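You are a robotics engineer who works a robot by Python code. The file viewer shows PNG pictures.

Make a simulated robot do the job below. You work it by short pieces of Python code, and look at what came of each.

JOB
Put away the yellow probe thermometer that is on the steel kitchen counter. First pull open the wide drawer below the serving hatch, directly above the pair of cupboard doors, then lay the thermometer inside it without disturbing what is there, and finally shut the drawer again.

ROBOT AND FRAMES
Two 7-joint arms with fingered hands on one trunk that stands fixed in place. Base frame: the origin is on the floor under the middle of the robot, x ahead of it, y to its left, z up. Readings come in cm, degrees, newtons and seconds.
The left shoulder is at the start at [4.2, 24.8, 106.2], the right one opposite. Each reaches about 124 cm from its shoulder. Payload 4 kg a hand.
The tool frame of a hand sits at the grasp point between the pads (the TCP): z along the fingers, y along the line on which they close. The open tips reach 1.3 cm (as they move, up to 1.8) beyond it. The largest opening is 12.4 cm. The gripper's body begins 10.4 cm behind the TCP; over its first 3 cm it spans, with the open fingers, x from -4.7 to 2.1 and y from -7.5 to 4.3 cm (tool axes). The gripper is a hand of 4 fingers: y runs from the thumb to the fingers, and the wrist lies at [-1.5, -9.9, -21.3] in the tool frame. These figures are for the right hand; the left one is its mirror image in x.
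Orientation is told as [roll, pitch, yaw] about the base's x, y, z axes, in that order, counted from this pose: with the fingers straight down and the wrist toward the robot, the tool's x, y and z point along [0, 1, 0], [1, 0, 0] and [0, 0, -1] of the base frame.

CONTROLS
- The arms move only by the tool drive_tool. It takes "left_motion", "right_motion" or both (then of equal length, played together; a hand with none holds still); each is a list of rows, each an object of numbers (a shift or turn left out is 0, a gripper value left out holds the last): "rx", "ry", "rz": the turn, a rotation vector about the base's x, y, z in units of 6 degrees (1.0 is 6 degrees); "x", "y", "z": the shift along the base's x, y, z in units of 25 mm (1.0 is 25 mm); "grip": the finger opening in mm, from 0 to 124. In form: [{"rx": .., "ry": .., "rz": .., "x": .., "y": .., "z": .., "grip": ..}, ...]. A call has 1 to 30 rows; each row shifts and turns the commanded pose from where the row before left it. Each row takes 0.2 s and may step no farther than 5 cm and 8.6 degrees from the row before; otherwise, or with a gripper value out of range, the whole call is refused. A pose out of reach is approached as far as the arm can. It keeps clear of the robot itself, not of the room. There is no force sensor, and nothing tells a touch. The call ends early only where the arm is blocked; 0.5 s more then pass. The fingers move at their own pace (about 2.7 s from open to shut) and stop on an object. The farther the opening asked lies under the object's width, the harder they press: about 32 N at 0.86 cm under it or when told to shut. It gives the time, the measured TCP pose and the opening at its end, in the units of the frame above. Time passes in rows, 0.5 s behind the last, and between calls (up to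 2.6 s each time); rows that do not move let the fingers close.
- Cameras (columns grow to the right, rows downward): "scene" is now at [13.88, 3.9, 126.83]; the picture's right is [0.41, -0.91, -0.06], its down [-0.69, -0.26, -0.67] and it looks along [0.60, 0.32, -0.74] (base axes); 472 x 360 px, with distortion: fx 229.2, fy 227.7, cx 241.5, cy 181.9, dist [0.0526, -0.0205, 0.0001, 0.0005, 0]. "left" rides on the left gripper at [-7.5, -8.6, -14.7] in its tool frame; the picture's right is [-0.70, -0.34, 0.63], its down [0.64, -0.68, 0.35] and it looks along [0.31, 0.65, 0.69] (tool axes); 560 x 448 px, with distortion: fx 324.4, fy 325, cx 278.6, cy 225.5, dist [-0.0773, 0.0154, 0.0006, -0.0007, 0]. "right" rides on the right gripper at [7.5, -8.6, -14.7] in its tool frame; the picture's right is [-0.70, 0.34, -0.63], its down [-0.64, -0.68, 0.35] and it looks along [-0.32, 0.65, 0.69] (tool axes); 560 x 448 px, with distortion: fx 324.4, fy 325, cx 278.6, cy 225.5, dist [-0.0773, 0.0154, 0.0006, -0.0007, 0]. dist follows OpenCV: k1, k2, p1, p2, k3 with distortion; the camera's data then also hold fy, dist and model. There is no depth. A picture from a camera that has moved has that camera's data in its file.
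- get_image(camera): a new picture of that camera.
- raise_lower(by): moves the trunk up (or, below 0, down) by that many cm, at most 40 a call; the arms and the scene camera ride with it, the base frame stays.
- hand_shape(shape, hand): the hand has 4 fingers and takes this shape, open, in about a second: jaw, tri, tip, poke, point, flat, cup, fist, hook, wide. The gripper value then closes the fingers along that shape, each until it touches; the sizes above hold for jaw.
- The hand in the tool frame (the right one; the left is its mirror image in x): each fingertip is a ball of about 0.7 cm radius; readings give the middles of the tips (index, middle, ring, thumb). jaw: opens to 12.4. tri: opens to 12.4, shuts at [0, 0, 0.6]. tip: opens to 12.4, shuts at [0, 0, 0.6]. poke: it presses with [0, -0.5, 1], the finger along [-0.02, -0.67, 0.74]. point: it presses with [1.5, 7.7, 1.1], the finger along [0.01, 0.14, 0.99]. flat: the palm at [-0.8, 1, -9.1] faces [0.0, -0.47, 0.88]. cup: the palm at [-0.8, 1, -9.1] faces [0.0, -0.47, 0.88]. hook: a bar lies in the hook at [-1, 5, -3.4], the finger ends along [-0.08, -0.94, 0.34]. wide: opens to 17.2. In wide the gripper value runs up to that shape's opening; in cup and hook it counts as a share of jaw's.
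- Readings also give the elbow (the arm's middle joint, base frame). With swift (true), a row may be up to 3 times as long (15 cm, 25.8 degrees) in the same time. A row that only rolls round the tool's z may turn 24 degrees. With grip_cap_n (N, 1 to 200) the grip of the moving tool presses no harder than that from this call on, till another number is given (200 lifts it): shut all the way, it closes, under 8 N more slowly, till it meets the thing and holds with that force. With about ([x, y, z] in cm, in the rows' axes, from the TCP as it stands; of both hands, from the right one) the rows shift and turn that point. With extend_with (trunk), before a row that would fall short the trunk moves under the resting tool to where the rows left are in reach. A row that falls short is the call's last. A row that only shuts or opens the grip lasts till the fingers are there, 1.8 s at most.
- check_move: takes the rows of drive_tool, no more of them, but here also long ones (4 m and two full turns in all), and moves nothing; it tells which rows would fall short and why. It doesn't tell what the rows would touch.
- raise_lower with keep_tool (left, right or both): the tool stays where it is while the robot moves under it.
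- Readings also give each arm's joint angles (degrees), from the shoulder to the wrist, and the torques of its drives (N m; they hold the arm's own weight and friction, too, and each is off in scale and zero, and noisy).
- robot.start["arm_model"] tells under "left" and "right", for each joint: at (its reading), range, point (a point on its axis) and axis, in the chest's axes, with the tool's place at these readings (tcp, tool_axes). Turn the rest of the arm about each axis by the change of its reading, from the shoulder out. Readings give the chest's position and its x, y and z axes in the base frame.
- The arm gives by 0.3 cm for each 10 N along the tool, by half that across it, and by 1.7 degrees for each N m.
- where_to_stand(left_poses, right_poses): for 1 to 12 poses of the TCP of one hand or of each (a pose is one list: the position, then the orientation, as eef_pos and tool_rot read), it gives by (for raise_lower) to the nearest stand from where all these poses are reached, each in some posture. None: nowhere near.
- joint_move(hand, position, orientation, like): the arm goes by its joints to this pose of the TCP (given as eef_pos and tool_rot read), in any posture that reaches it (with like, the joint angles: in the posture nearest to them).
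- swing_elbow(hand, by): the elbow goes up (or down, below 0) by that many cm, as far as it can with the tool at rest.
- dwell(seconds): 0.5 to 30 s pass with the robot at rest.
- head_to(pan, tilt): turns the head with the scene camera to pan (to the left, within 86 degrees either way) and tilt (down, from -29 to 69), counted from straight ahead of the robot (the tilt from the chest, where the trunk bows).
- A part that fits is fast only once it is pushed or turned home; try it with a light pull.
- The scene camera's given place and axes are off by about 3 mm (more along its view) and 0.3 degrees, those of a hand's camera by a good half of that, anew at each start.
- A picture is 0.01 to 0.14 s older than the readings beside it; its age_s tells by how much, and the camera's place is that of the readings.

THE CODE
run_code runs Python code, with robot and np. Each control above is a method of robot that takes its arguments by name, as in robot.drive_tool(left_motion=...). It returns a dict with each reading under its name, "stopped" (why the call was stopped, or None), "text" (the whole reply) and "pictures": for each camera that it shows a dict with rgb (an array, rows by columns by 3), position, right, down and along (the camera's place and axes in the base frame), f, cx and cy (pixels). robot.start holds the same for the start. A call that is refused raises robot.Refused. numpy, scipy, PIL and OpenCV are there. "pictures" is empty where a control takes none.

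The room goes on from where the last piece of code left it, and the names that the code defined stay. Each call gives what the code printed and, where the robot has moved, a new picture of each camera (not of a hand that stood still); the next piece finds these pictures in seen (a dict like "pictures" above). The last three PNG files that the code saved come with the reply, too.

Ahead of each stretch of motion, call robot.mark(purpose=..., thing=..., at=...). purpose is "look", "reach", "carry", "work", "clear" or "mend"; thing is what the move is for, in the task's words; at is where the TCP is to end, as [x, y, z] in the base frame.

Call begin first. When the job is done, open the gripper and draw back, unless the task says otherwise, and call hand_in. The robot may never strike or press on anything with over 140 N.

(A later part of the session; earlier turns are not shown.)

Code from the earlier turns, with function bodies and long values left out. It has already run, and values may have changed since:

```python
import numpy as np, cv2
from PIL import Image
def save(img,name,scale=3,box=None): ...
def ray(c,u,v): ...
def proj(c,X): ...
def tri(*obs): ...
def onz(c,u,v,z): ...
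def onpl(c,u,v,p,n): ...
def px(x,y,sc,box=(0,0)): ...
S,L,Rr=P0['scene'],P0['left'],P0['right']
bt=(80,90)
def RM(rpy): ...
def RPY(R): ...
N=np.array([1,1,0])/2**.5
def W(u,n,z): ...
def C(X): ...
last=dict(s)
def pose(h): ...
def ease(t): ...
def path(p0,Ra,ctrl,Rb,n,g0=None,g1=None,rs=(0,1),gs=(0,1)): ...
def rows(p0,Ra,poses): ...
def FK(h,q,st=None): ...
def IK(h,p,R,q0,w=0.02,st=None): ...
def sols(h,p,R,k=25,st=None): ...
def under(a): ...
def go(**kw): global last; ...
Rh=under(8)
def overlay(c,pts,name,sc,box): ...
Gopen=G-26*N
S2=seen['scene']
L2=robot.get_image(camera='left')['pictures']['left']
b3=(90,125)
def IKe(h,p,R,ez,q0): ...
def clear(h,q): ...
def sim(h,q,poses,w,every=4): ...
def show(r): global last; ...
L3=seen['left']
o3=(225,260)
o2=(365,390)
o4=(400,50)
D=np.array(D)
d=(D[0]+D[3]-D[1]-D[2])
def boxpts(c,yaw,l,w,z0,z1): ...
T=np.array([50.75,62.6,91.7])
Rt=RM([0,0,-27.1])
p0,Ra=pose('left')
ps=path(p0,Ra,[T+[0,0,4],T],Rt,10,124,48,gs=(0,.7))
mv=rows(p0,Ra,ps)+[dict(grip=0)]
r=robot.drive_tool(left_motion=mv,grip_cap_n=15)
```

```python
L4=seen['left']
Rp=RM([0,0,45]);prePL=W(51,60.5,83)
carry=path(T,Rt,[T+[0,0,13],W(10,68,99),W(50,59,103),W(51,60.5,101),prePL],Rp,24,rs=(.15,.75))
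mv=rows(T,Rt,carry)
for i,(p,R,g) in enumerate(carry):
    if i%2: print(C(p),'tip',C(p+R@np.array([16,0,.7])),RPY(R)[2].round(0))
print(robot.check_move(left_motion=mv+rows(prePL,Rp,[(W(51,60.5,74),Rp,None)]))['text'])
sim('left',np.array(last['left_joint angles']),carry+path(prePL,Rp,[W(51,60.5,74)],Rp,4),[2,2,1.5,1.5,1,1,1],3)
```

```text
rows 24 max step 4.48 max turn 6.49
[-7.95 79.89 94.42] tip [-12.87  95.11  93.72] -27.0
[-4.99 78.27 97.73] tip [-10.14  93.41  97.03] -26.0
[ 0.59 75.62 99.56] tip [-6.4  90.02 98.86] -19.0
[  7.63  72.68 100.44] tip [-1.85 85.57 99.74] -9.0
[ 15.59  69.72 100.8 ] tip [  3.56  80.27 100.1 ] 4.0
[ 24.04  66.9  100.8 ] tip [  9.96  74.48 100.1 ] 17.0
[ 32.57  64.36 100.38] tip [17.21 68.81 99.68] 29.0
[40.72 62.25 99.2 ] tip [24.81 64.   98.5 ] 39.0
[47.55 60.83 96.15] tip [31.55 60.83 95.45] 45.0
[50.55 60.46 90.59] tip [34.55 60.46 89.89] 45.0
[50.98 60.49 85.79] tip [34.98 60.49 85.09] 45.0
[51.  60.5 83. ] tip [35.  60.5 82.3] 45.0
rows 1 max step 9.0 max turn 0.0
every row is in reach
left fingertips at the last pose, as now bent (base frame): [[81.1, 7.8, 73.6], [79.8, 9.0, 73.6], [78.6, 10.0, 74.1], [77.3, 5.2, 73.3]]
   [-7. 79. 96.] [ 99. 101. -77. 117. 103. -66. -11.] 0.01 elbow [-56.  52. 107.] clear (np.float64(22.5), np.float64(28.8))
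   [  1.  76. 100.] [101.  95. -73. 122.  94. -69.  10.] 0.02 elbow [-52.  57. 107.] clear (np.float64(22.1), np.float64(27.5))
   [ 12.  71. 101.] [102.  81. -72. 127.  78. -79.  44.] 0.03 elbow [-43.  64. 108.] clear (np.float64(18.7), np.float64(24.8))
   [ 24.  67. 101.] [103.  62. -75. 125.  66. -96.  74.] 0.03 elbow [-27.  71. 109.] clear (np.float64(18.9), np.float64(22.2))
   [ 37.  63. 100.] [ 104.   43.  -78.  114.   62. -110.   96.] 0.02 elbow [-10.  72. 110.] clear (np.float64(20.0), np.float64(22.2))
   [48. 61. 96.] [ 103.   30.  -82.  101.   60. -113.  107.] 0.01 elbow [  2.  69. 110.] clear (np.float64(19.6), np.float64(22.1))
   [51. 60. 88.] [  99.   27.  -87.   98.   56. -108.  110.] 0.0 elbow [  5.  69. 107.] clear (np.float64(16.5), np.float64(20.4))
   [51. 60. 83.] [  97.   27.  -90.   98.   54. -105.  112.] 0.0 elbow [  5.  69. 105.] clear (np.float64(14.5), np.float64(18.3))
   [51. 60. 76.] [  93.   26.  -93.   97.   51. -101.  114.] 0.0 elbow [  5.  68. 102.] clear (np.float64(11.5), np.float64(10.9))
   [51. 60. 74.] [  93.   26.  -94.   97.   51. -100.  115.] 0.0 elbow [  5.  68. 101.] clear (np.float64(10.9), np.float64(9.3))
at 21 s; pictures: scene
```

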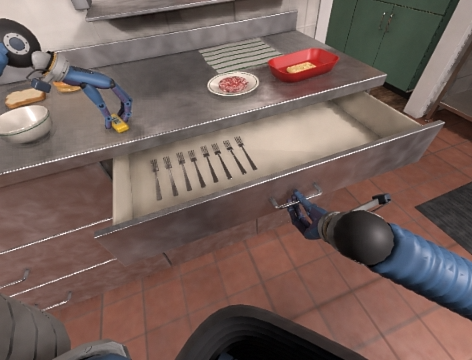

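```python
robot.mark(purpose='carry',thing='yellow probe thermometer',at=[float(v) for v in W(51,60.5,74.3)])
r=go(left_motion=mv);print(r['left_fingertips'])
```

```text
t 26.8 stopped None
left pos [78.86, 6.73, 83.02] unz [51.   60.52 83.02] rot [0.1, 0.1, 44.7] w 3.02 q [107.0, 26.5, -102.0, 99.4, 62.8, -97.7, 116.9] tau [50.48, -0.03, 15.27, -1.97, -1.07, -0.2, 0.09] elbow [51.59, 44.97, 112.31]
right pos [53.42, 8.9, 78.46] unz [31.48 44.07 78.46] rot [-0.6, 81.9, -135.6] w 0.36 q [55.2, 31.9, -70.5, 138.8, -153.2, 80.6, 45.7] tau [22.41, 11.25, 5.87, 0.96, 0.74, 1.79, 0.13] elbow [38.12, -49.07, 75.44]
chest [0.83, 0.05, 106.61]
[[-0.83, 2.38, 0.47], [0.82, 2.39, 0.55], [2.63, 2.18, 0.05], [-0.04, -2.19, 0.74]]
at 27 s; pictures: scene, left
```

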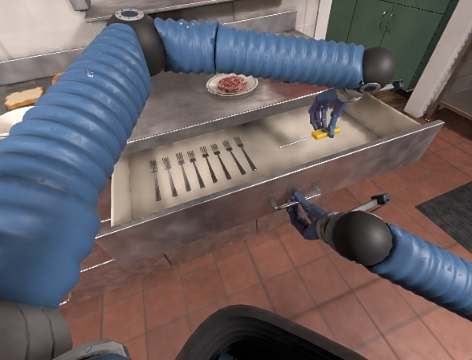

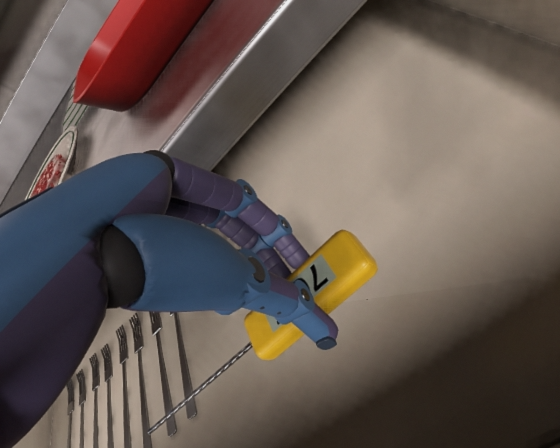

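```python
L5=seen['left'];S5=seen['scene']
overlay(L5,[W(27.5,63.5,73.05),W(23.5,63.15,73.05)],'l5.png',10,(130,370,230,448))
overlay(L4,[W(27.5,63.5,73.05),W(23.5,63.15,73.05)],'l4.png',10,(400,10,480,70))
overlay(L5,[W(u_,n_,72.8) for u_ in(35,45,55) for n_ in(57,60.5,64)],'l6.png',2,(0,0,560,448))
```

```text
at 27 s; pictures: l5.png, l4.png, l6.png
```

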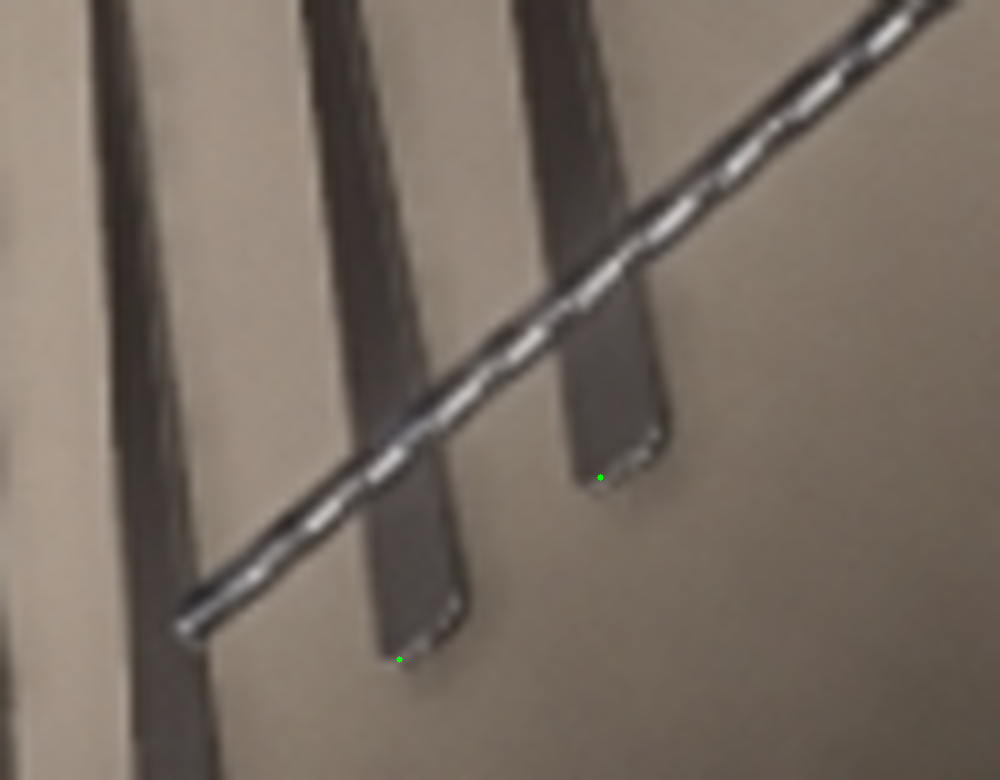

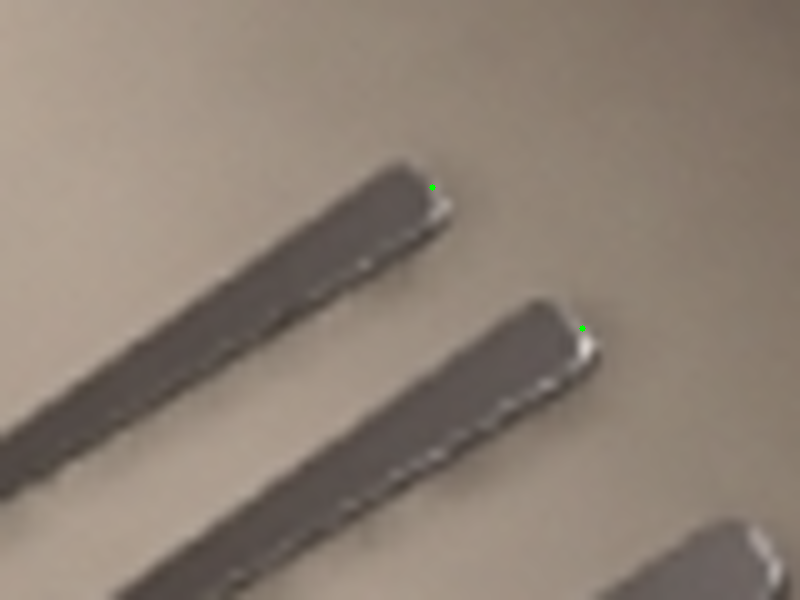

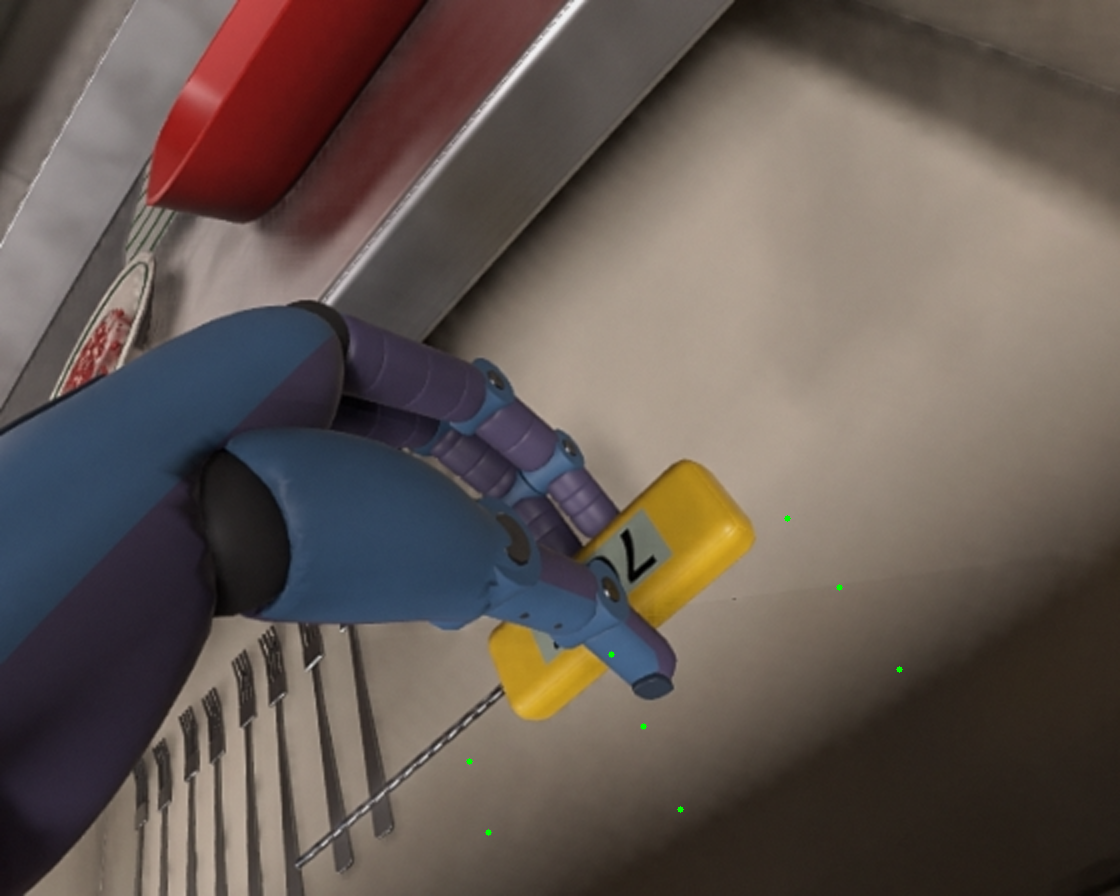

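```python
for a,b in[((630,462),(430,188)),((432,632),(576,328))]:
    X,e=tri((L5,*px(*a,10,(130,370))),(L4,*px(*b,10,(400,10))));print(C(X),e)
print('probe tip',C(tri((L5,*px(187,630,10,(130,370))),(S5,279.5,147))[0]))
print('cam',C(L5['position']))
overlay(S5,[L5['position'],W(51,60.5,83)],'s.png',8,(270,35,430,165))
```

```text
[27.77 63.51 72.85] [0.03, 0.03]
[23.84 63.22 72.82] [0.07, 0.07]
probe tip [34.54 59.96 82.57]
cam [58.51 51.98 97.69]
at 27 s; pictures: s.png
```

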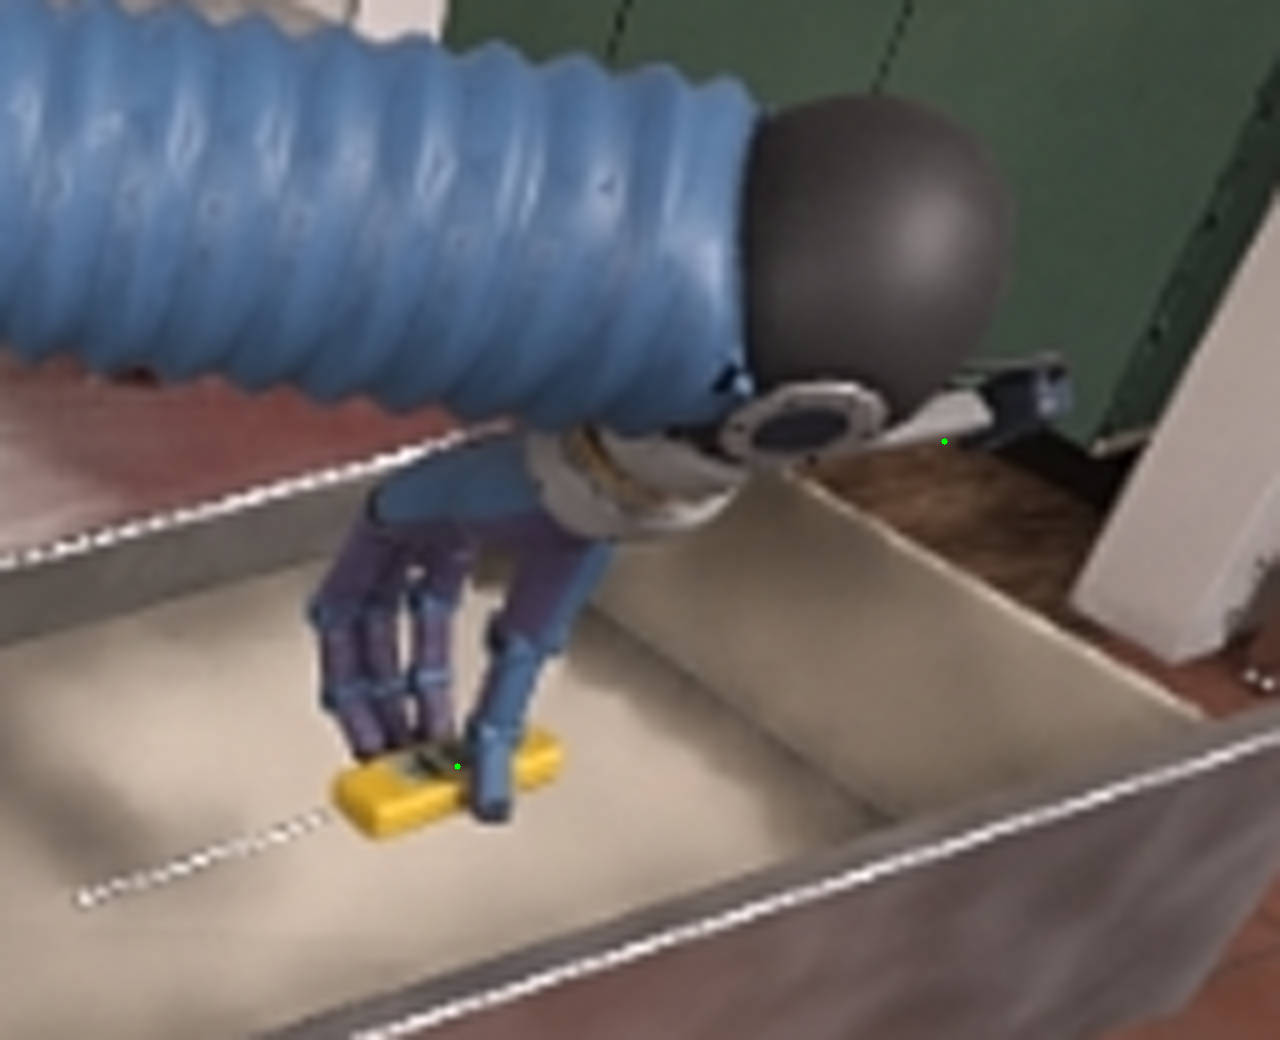

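```python
PL=W(51.3,61.3,74.2)
ps=path(prePL,Rp,[W(51.3,61.3,79),PL],Rp,8)
robot.mark(purpose='carry',thing='yellow probe thermometer',at=[float(v) for v in PL])
r=go(left_motion=rows(prePL,Rp,ps));print(r['left_fingertips'])
```

```text
rows 8 max step 1.5 max turn 0.0
t 28.9 stopped None
left pos [79.44, 6.96, 74.39] unz [51.25 61.09 74.39] rot [0.1, 0.0, 44.7] w 3.03 q [101.5, 25.5, -105.0, 97.2, 57.7, -93.5, 119.1] tau [48.65, 0.21, 13.74, 0.32, -0.43, -0.07, 0.07] elbow [52.51, 44.06, 107.75]
right pos [53.43, 8.9, 78.46] unz [31.49 44.07 78.46] rot [-0.5, 81.9, -135.6] w 0.36 q [55.0, 32.0, -70.7, 138.6, -153.4, 80.3, 45.6] tau [21.89, 10.93, 5.91, 0.96, 0.78, 1.91, 0.15] elbow [38.57, -49.39, 75.65]
chest [0.6, -0.07, 106.68]
[[-0.83, 2.38, 0.47], [0.82, 2.39, 0.55], [2.43, 2.31, 0.08], [0.0, -2.1, 0.68]]
at 29 s; pictures: scene, left
```

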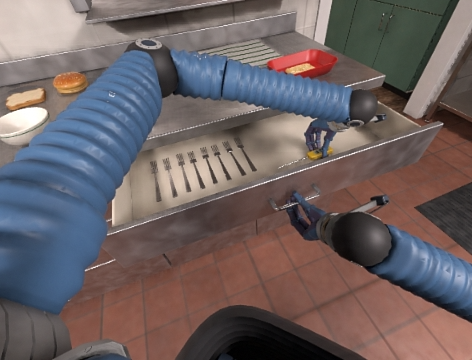

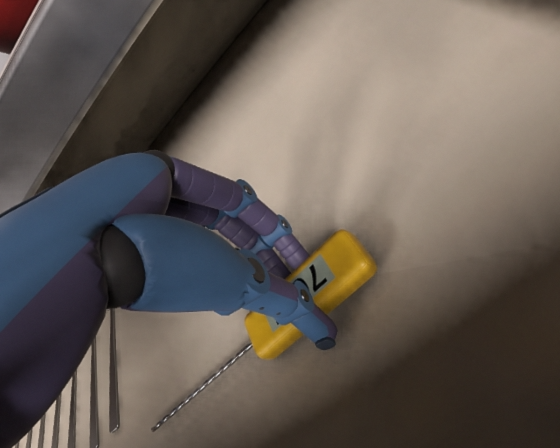

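```python
OUT=W(38,55,98);Ro=RM([0,0,32])
ps=path(PL,Rp,[PL+[0,0,17],W(50,60,97),OUT],Ro,13,rs=(.45,1))
mv=[dict(grip=58)]+rows(PL,Rp,ps)
print(robot.check_move(left_motion=mv)['text'])
for p,R,g in ps:print(C(p))
robot.mark(purpose='clear',thing='yellow probe thermometer',at=[float(v) for v in OUT])
r=go(left_motion=mv)
```

```text
rows 13 max step 3.42 max turn 2.35
every row is in reach
left fingertips at the last pose, as now bent (base frame): [[68.2, 12.6, 97.5], [67.2, 14.0, 97.5], [66.4, 15.4, 98.0], [64.0, 10.9, 97.3]]
[51.3  61.3  75.23]
[51.29 61.29 77.  ]
[51.24 61.25 79.36]
[51.13 61.17 82.19]
[50.87 60.99 85.33]
[50.33 60.67 88.63]
[49.28 60.09 91.83]
[47.48 59.19 94.51]
[45.12 58.08 96.26]
[42.69 57.   97.21]
[40.56 56.08 97.68]
[38.95 55.4  97.91]
[38. 55. 98.]
t 33.3 stopped None
left pos [65.62, 11.88, 98.23] unz [38.   54.8  98.23] rot [0.0, 0.2, 31.9] w 5.75 q [118.2, 39.0, -95.2, 120.3, 71.9, -102.0, 109.1] tau [41.38, -1.89, 14.27, -5.18, -0.99, -0.11, 0.14] elbow [44.34, 54.65, 119.91]
right pos [53.42, 8.91, 78.47] unz [31.47 44.07 78.47] rot [-0.1, 82.0, -135.0] w 0.36 q [55.3, 32.0, -70.6, 138.7, -153.2, 80.4, 45.7] tau [21.71, 9.33, 4.82, 0.64, 1.11, 1.68, -0.1] elbow [38.2, -49.33, 75.37]
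chest [0.66, 0.04, 106.67]
at 33 s; pictures: scene, left
```

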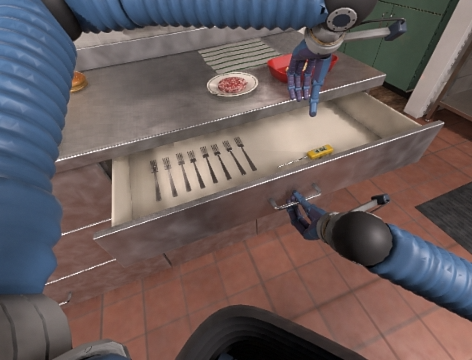

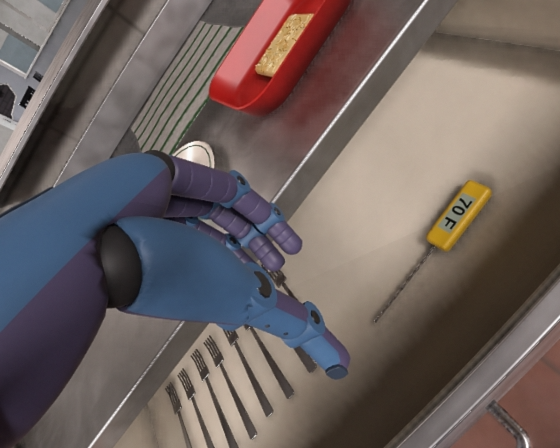

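```python
Gc=Gopen+26.6*N
ps=path(Gopen,Rh,[Gc],Rh,20)
robot.mark(purpose='work',thing='wide drawer (push shut)',at=[float(v) for v in Gc])
r=go(right_motion=rows(Gopen,Rh,ps));print(r['right_fingertips'])
```

```text
rows 20 max step 1.82 max turn 0.0
t 37.8 stopped None
left pos [65.76, 11.91, 98.24] unz [38.08 54.92 98.24] rot [-0.1, 0.1, 31.9] w 5.75 q [118.2, 39.0, -95.2, 120.3, 71.8, -102.0, 109.2] tau [41.37, -2.7, 13.61, -5.81, -0.96, -0.23, 0.1] elbow [44.34, 54.65, 119.91]
right pos [72.1, 27.59, 78.52] unz [31.47 70.49 78.52] rot [0.4, 81.8, -134.7] w 0.35 q [64.6, 10.2, -69.8, 104.3, -148.2, 72.4, 37.3] tau [31.45, -2.68, 7.54, 1.32, 0.35, 0.54, -0.1] elbow [47.81, -30.77, 78.12]
chest [0.77, 0.07, 106.64]
[[0.84, 0.26, 0.33], [-0.99, 0.06, 0.26], [-2.51, 0.5, 0.07], [-0.15, -0.72, 0.78]]
at 38 s; pictures: scene, right
```

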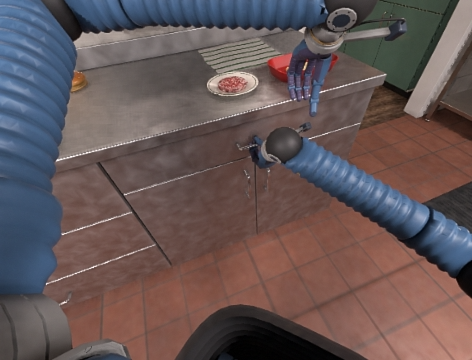

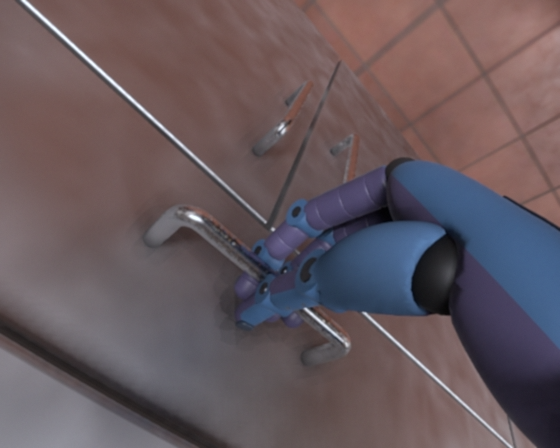

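```python
R6=seen['right'];S6=seen['scene']
bar=[W(u_,69.6,77.8) for u_ in np.linspace(26,36.5,6)]+[W(37.77,72.8,78.06),W(25,72.8,78.06),W(31.4,72.8,70.5)]
overlay(R6,bar,'r.png',5,(120,170,380,390))
def crop(c,box,sc): return cv2.resize(c['rgb'][box[1]:box[3],box[0]:box[2]],None,fx=sc,fy=sc,interpolation=cv2.INTER_CUBIC)
Image.fromarray(np.vstack([crop(S,(90,130,270,205),7),crop(S6,(90,130,270,205),7)])).save('s.png')
Image.fromarray(np.hstack([crop(S,(320,70,400,140),8),crop(S6,(320,70,400,140),8)])).save('s2.png')
```

```text
at 38 s; pictures: r.png, s.png, s2.png
```

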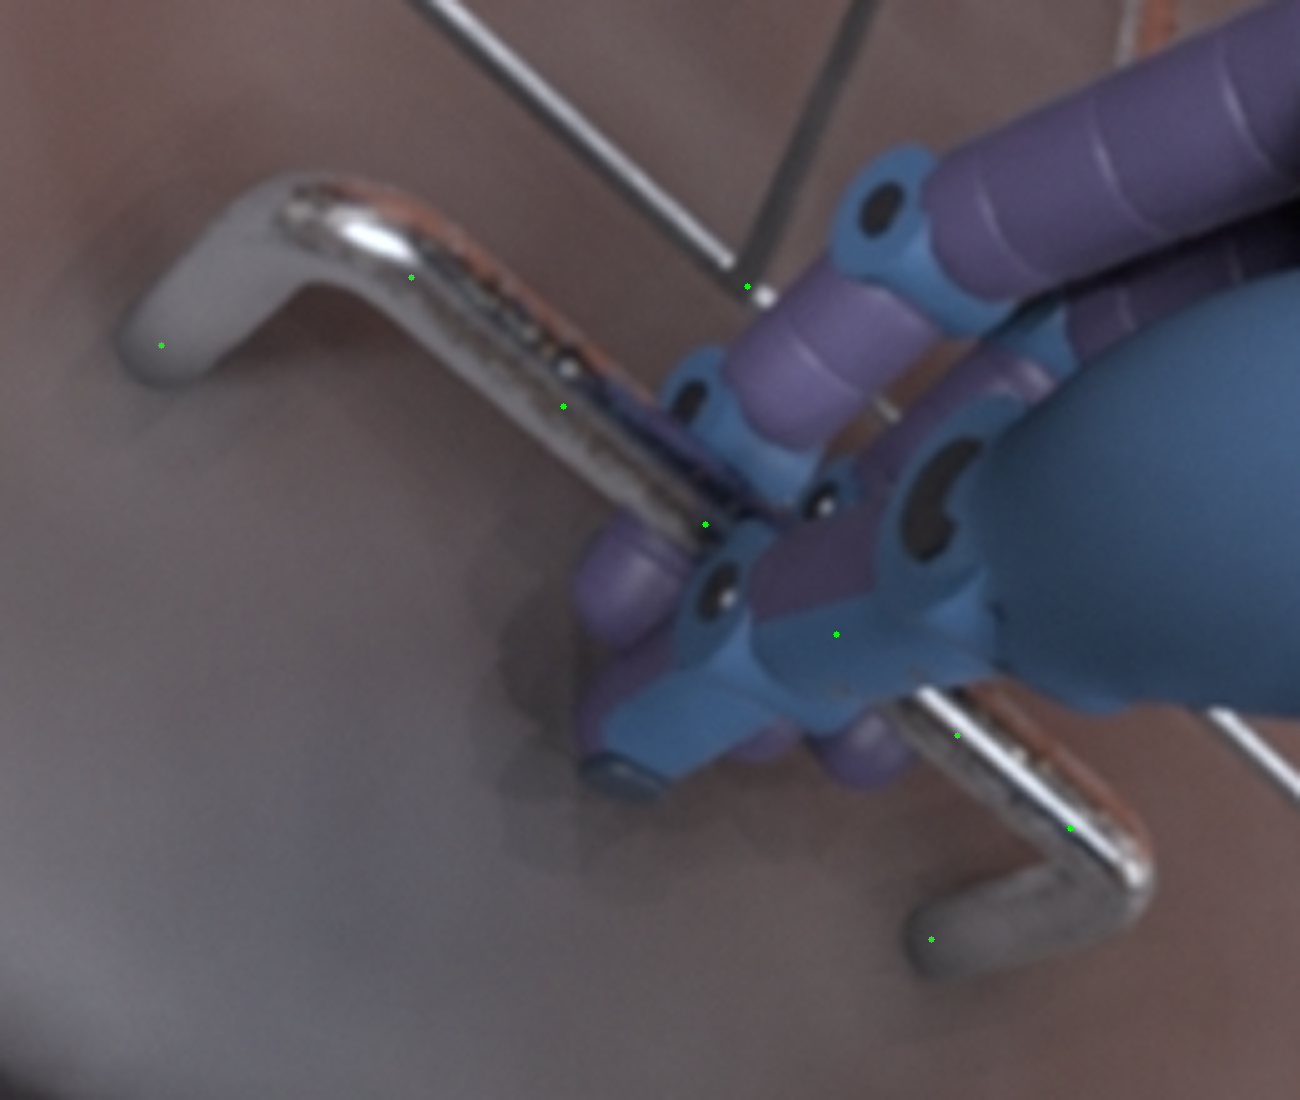

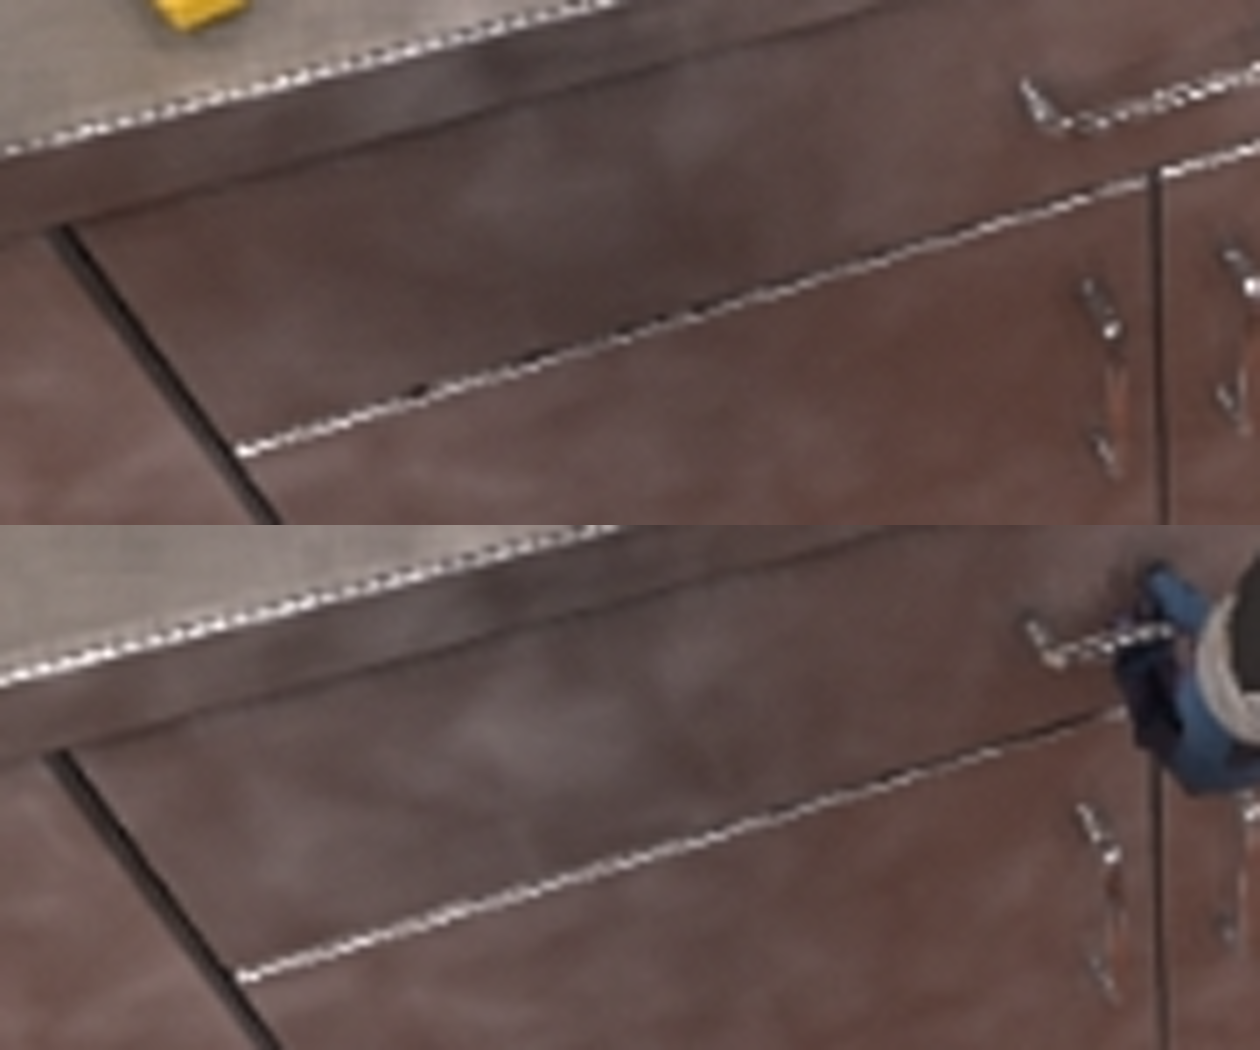

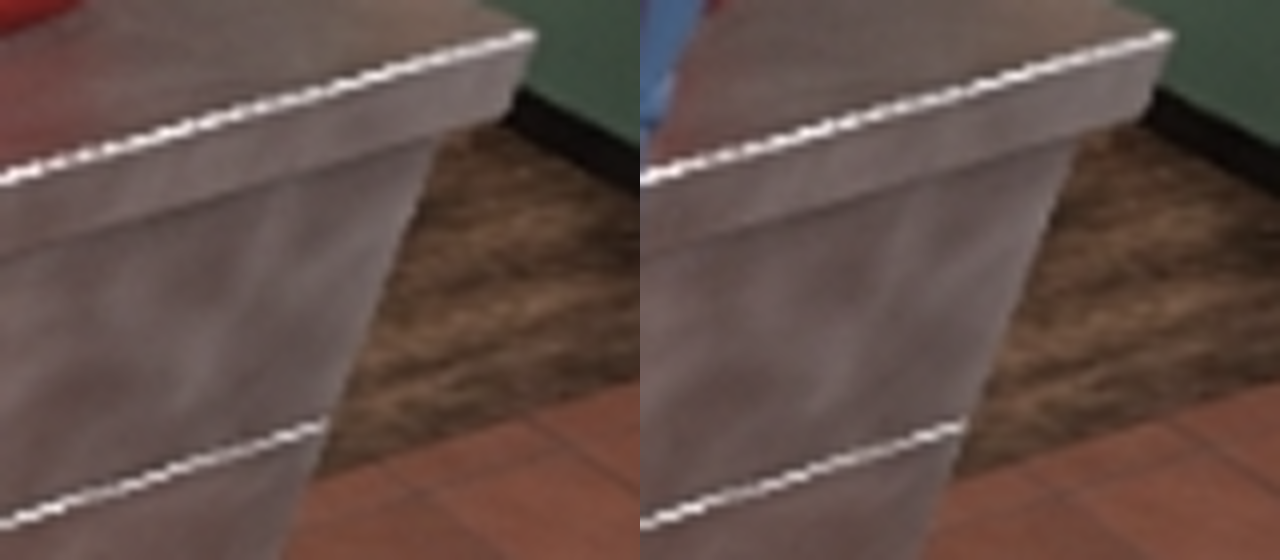

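```python
BK=Gc-16*N
ps=path(Gc,Rh,[BK],Rh,9,50,80,gs=(.3,1))
robot.mark(purpose='clear',thing='handle of the wide drawer',at=[float(v) for v in BK])
r=go(right_motion=[dict(grip=50)]+rows(Gc,Rh,ps))
```

```text
rows 9 max step 2.44 max turn 0.0
t 41.5 stopped None
left pos [65.79, 11.91, 98.22] unz [38.1  54.94 98.22] rot [-0.1, 0.1, 31.9] w 5.75 q [118.2, 39.0, -95.2, 120.4, 71.7, -102.0, 109.2] tau [40.99, -2.03, 13.87, -5.7, -1.0, -0.14, 0.13] elbow [44.44, 54.88, 120.15]
right pos [60.98, 16.35, 78.0] unz [31.56 54.68 78.  ] rot [0.3, 81.9, -134.7] w 7.9 q [58.6, 23.1, -70.2, 125.9, -151.4, 78.2, 42.6] tau [33.54, 1.19, 13.04, 5.67, -0.95, -0.47, -0.12] elbow [42.67, -42.09, 75.46]
chest [0.76, 0.15, 106.73]
at 41 s; pictures: scene, right
```

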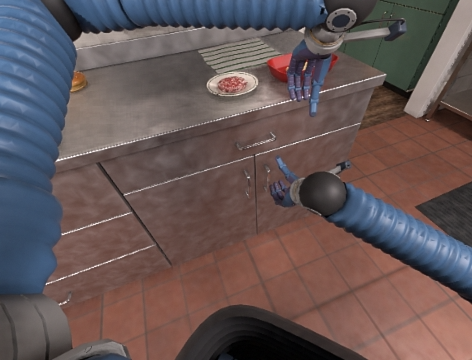

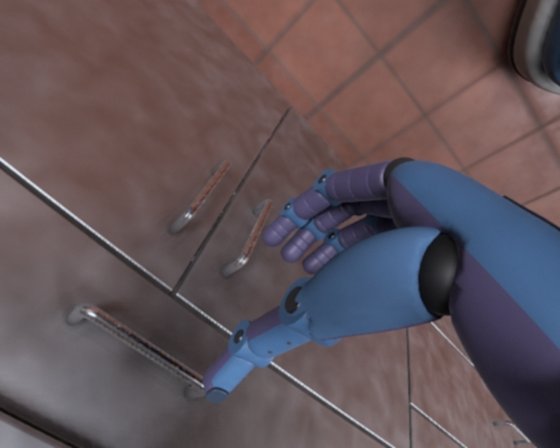

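```python
R7=seen['right'];S7=seen['scene']
overlay(R7,bar,'r.png',6,(50,270,240,420))
Image.fromarray(np.vstack([crop(S,(190,60,330,175),6),crop(S7,(190,60,330,175),6)])).save('s.png')
```

```text
at 41 s; pictures: r.png, s.png
```

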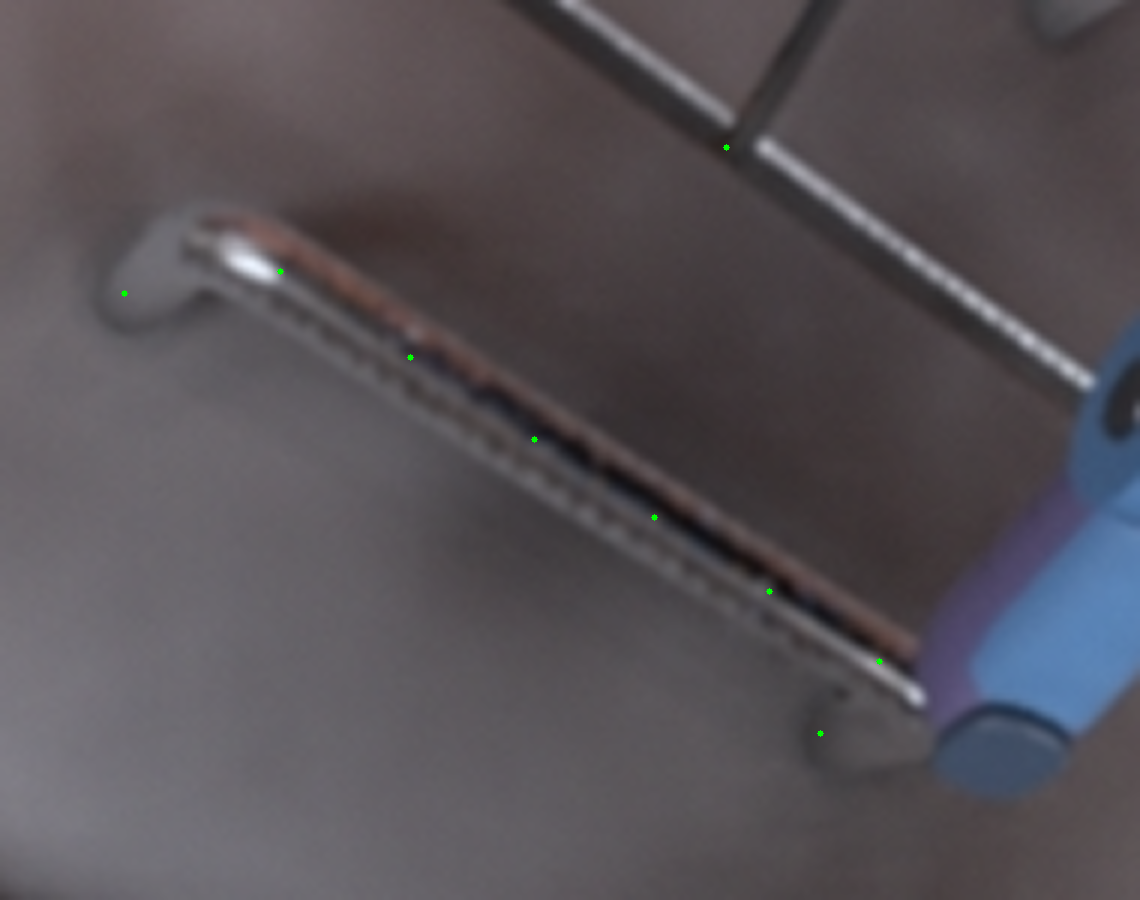

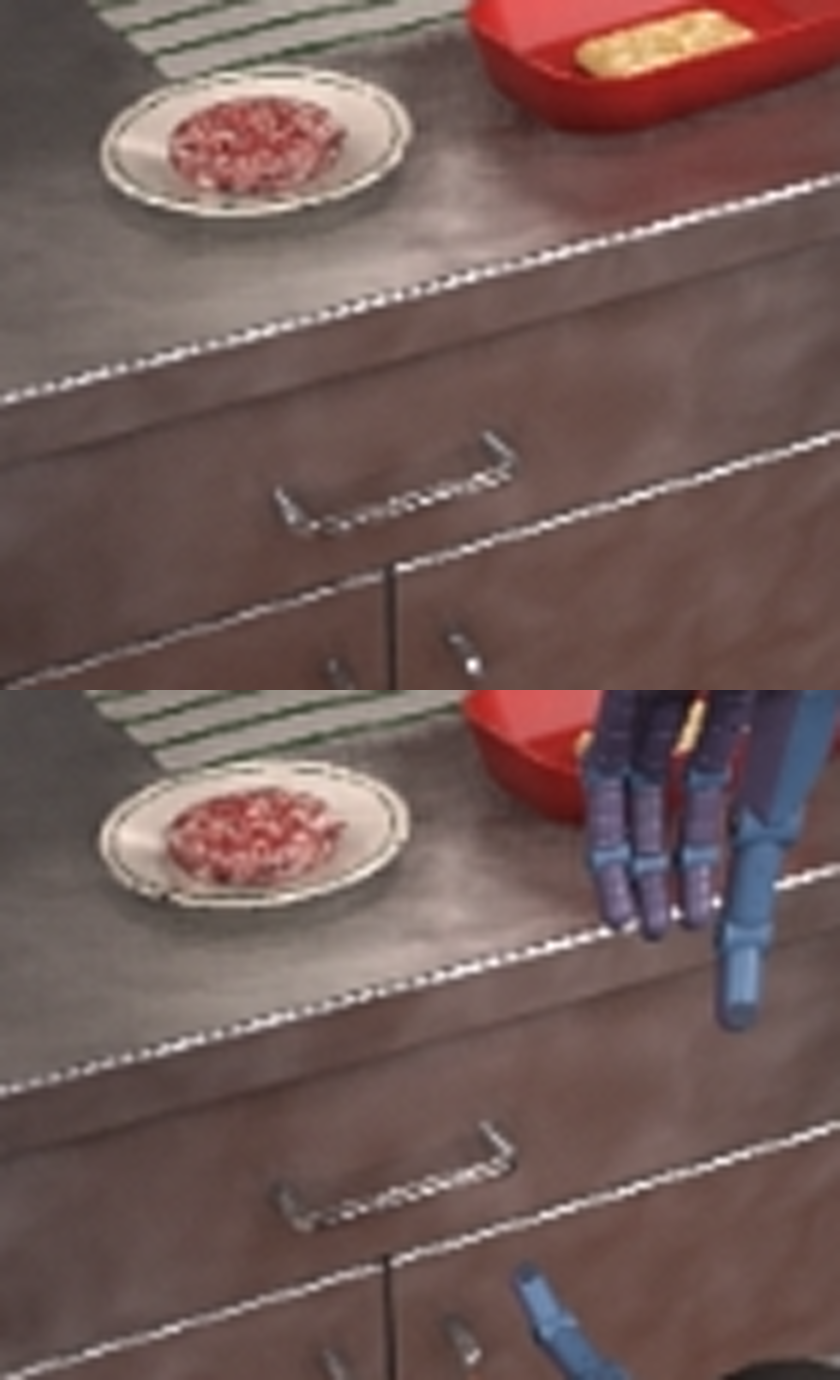

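Request:
hand_in()

```text
Handed in.
```

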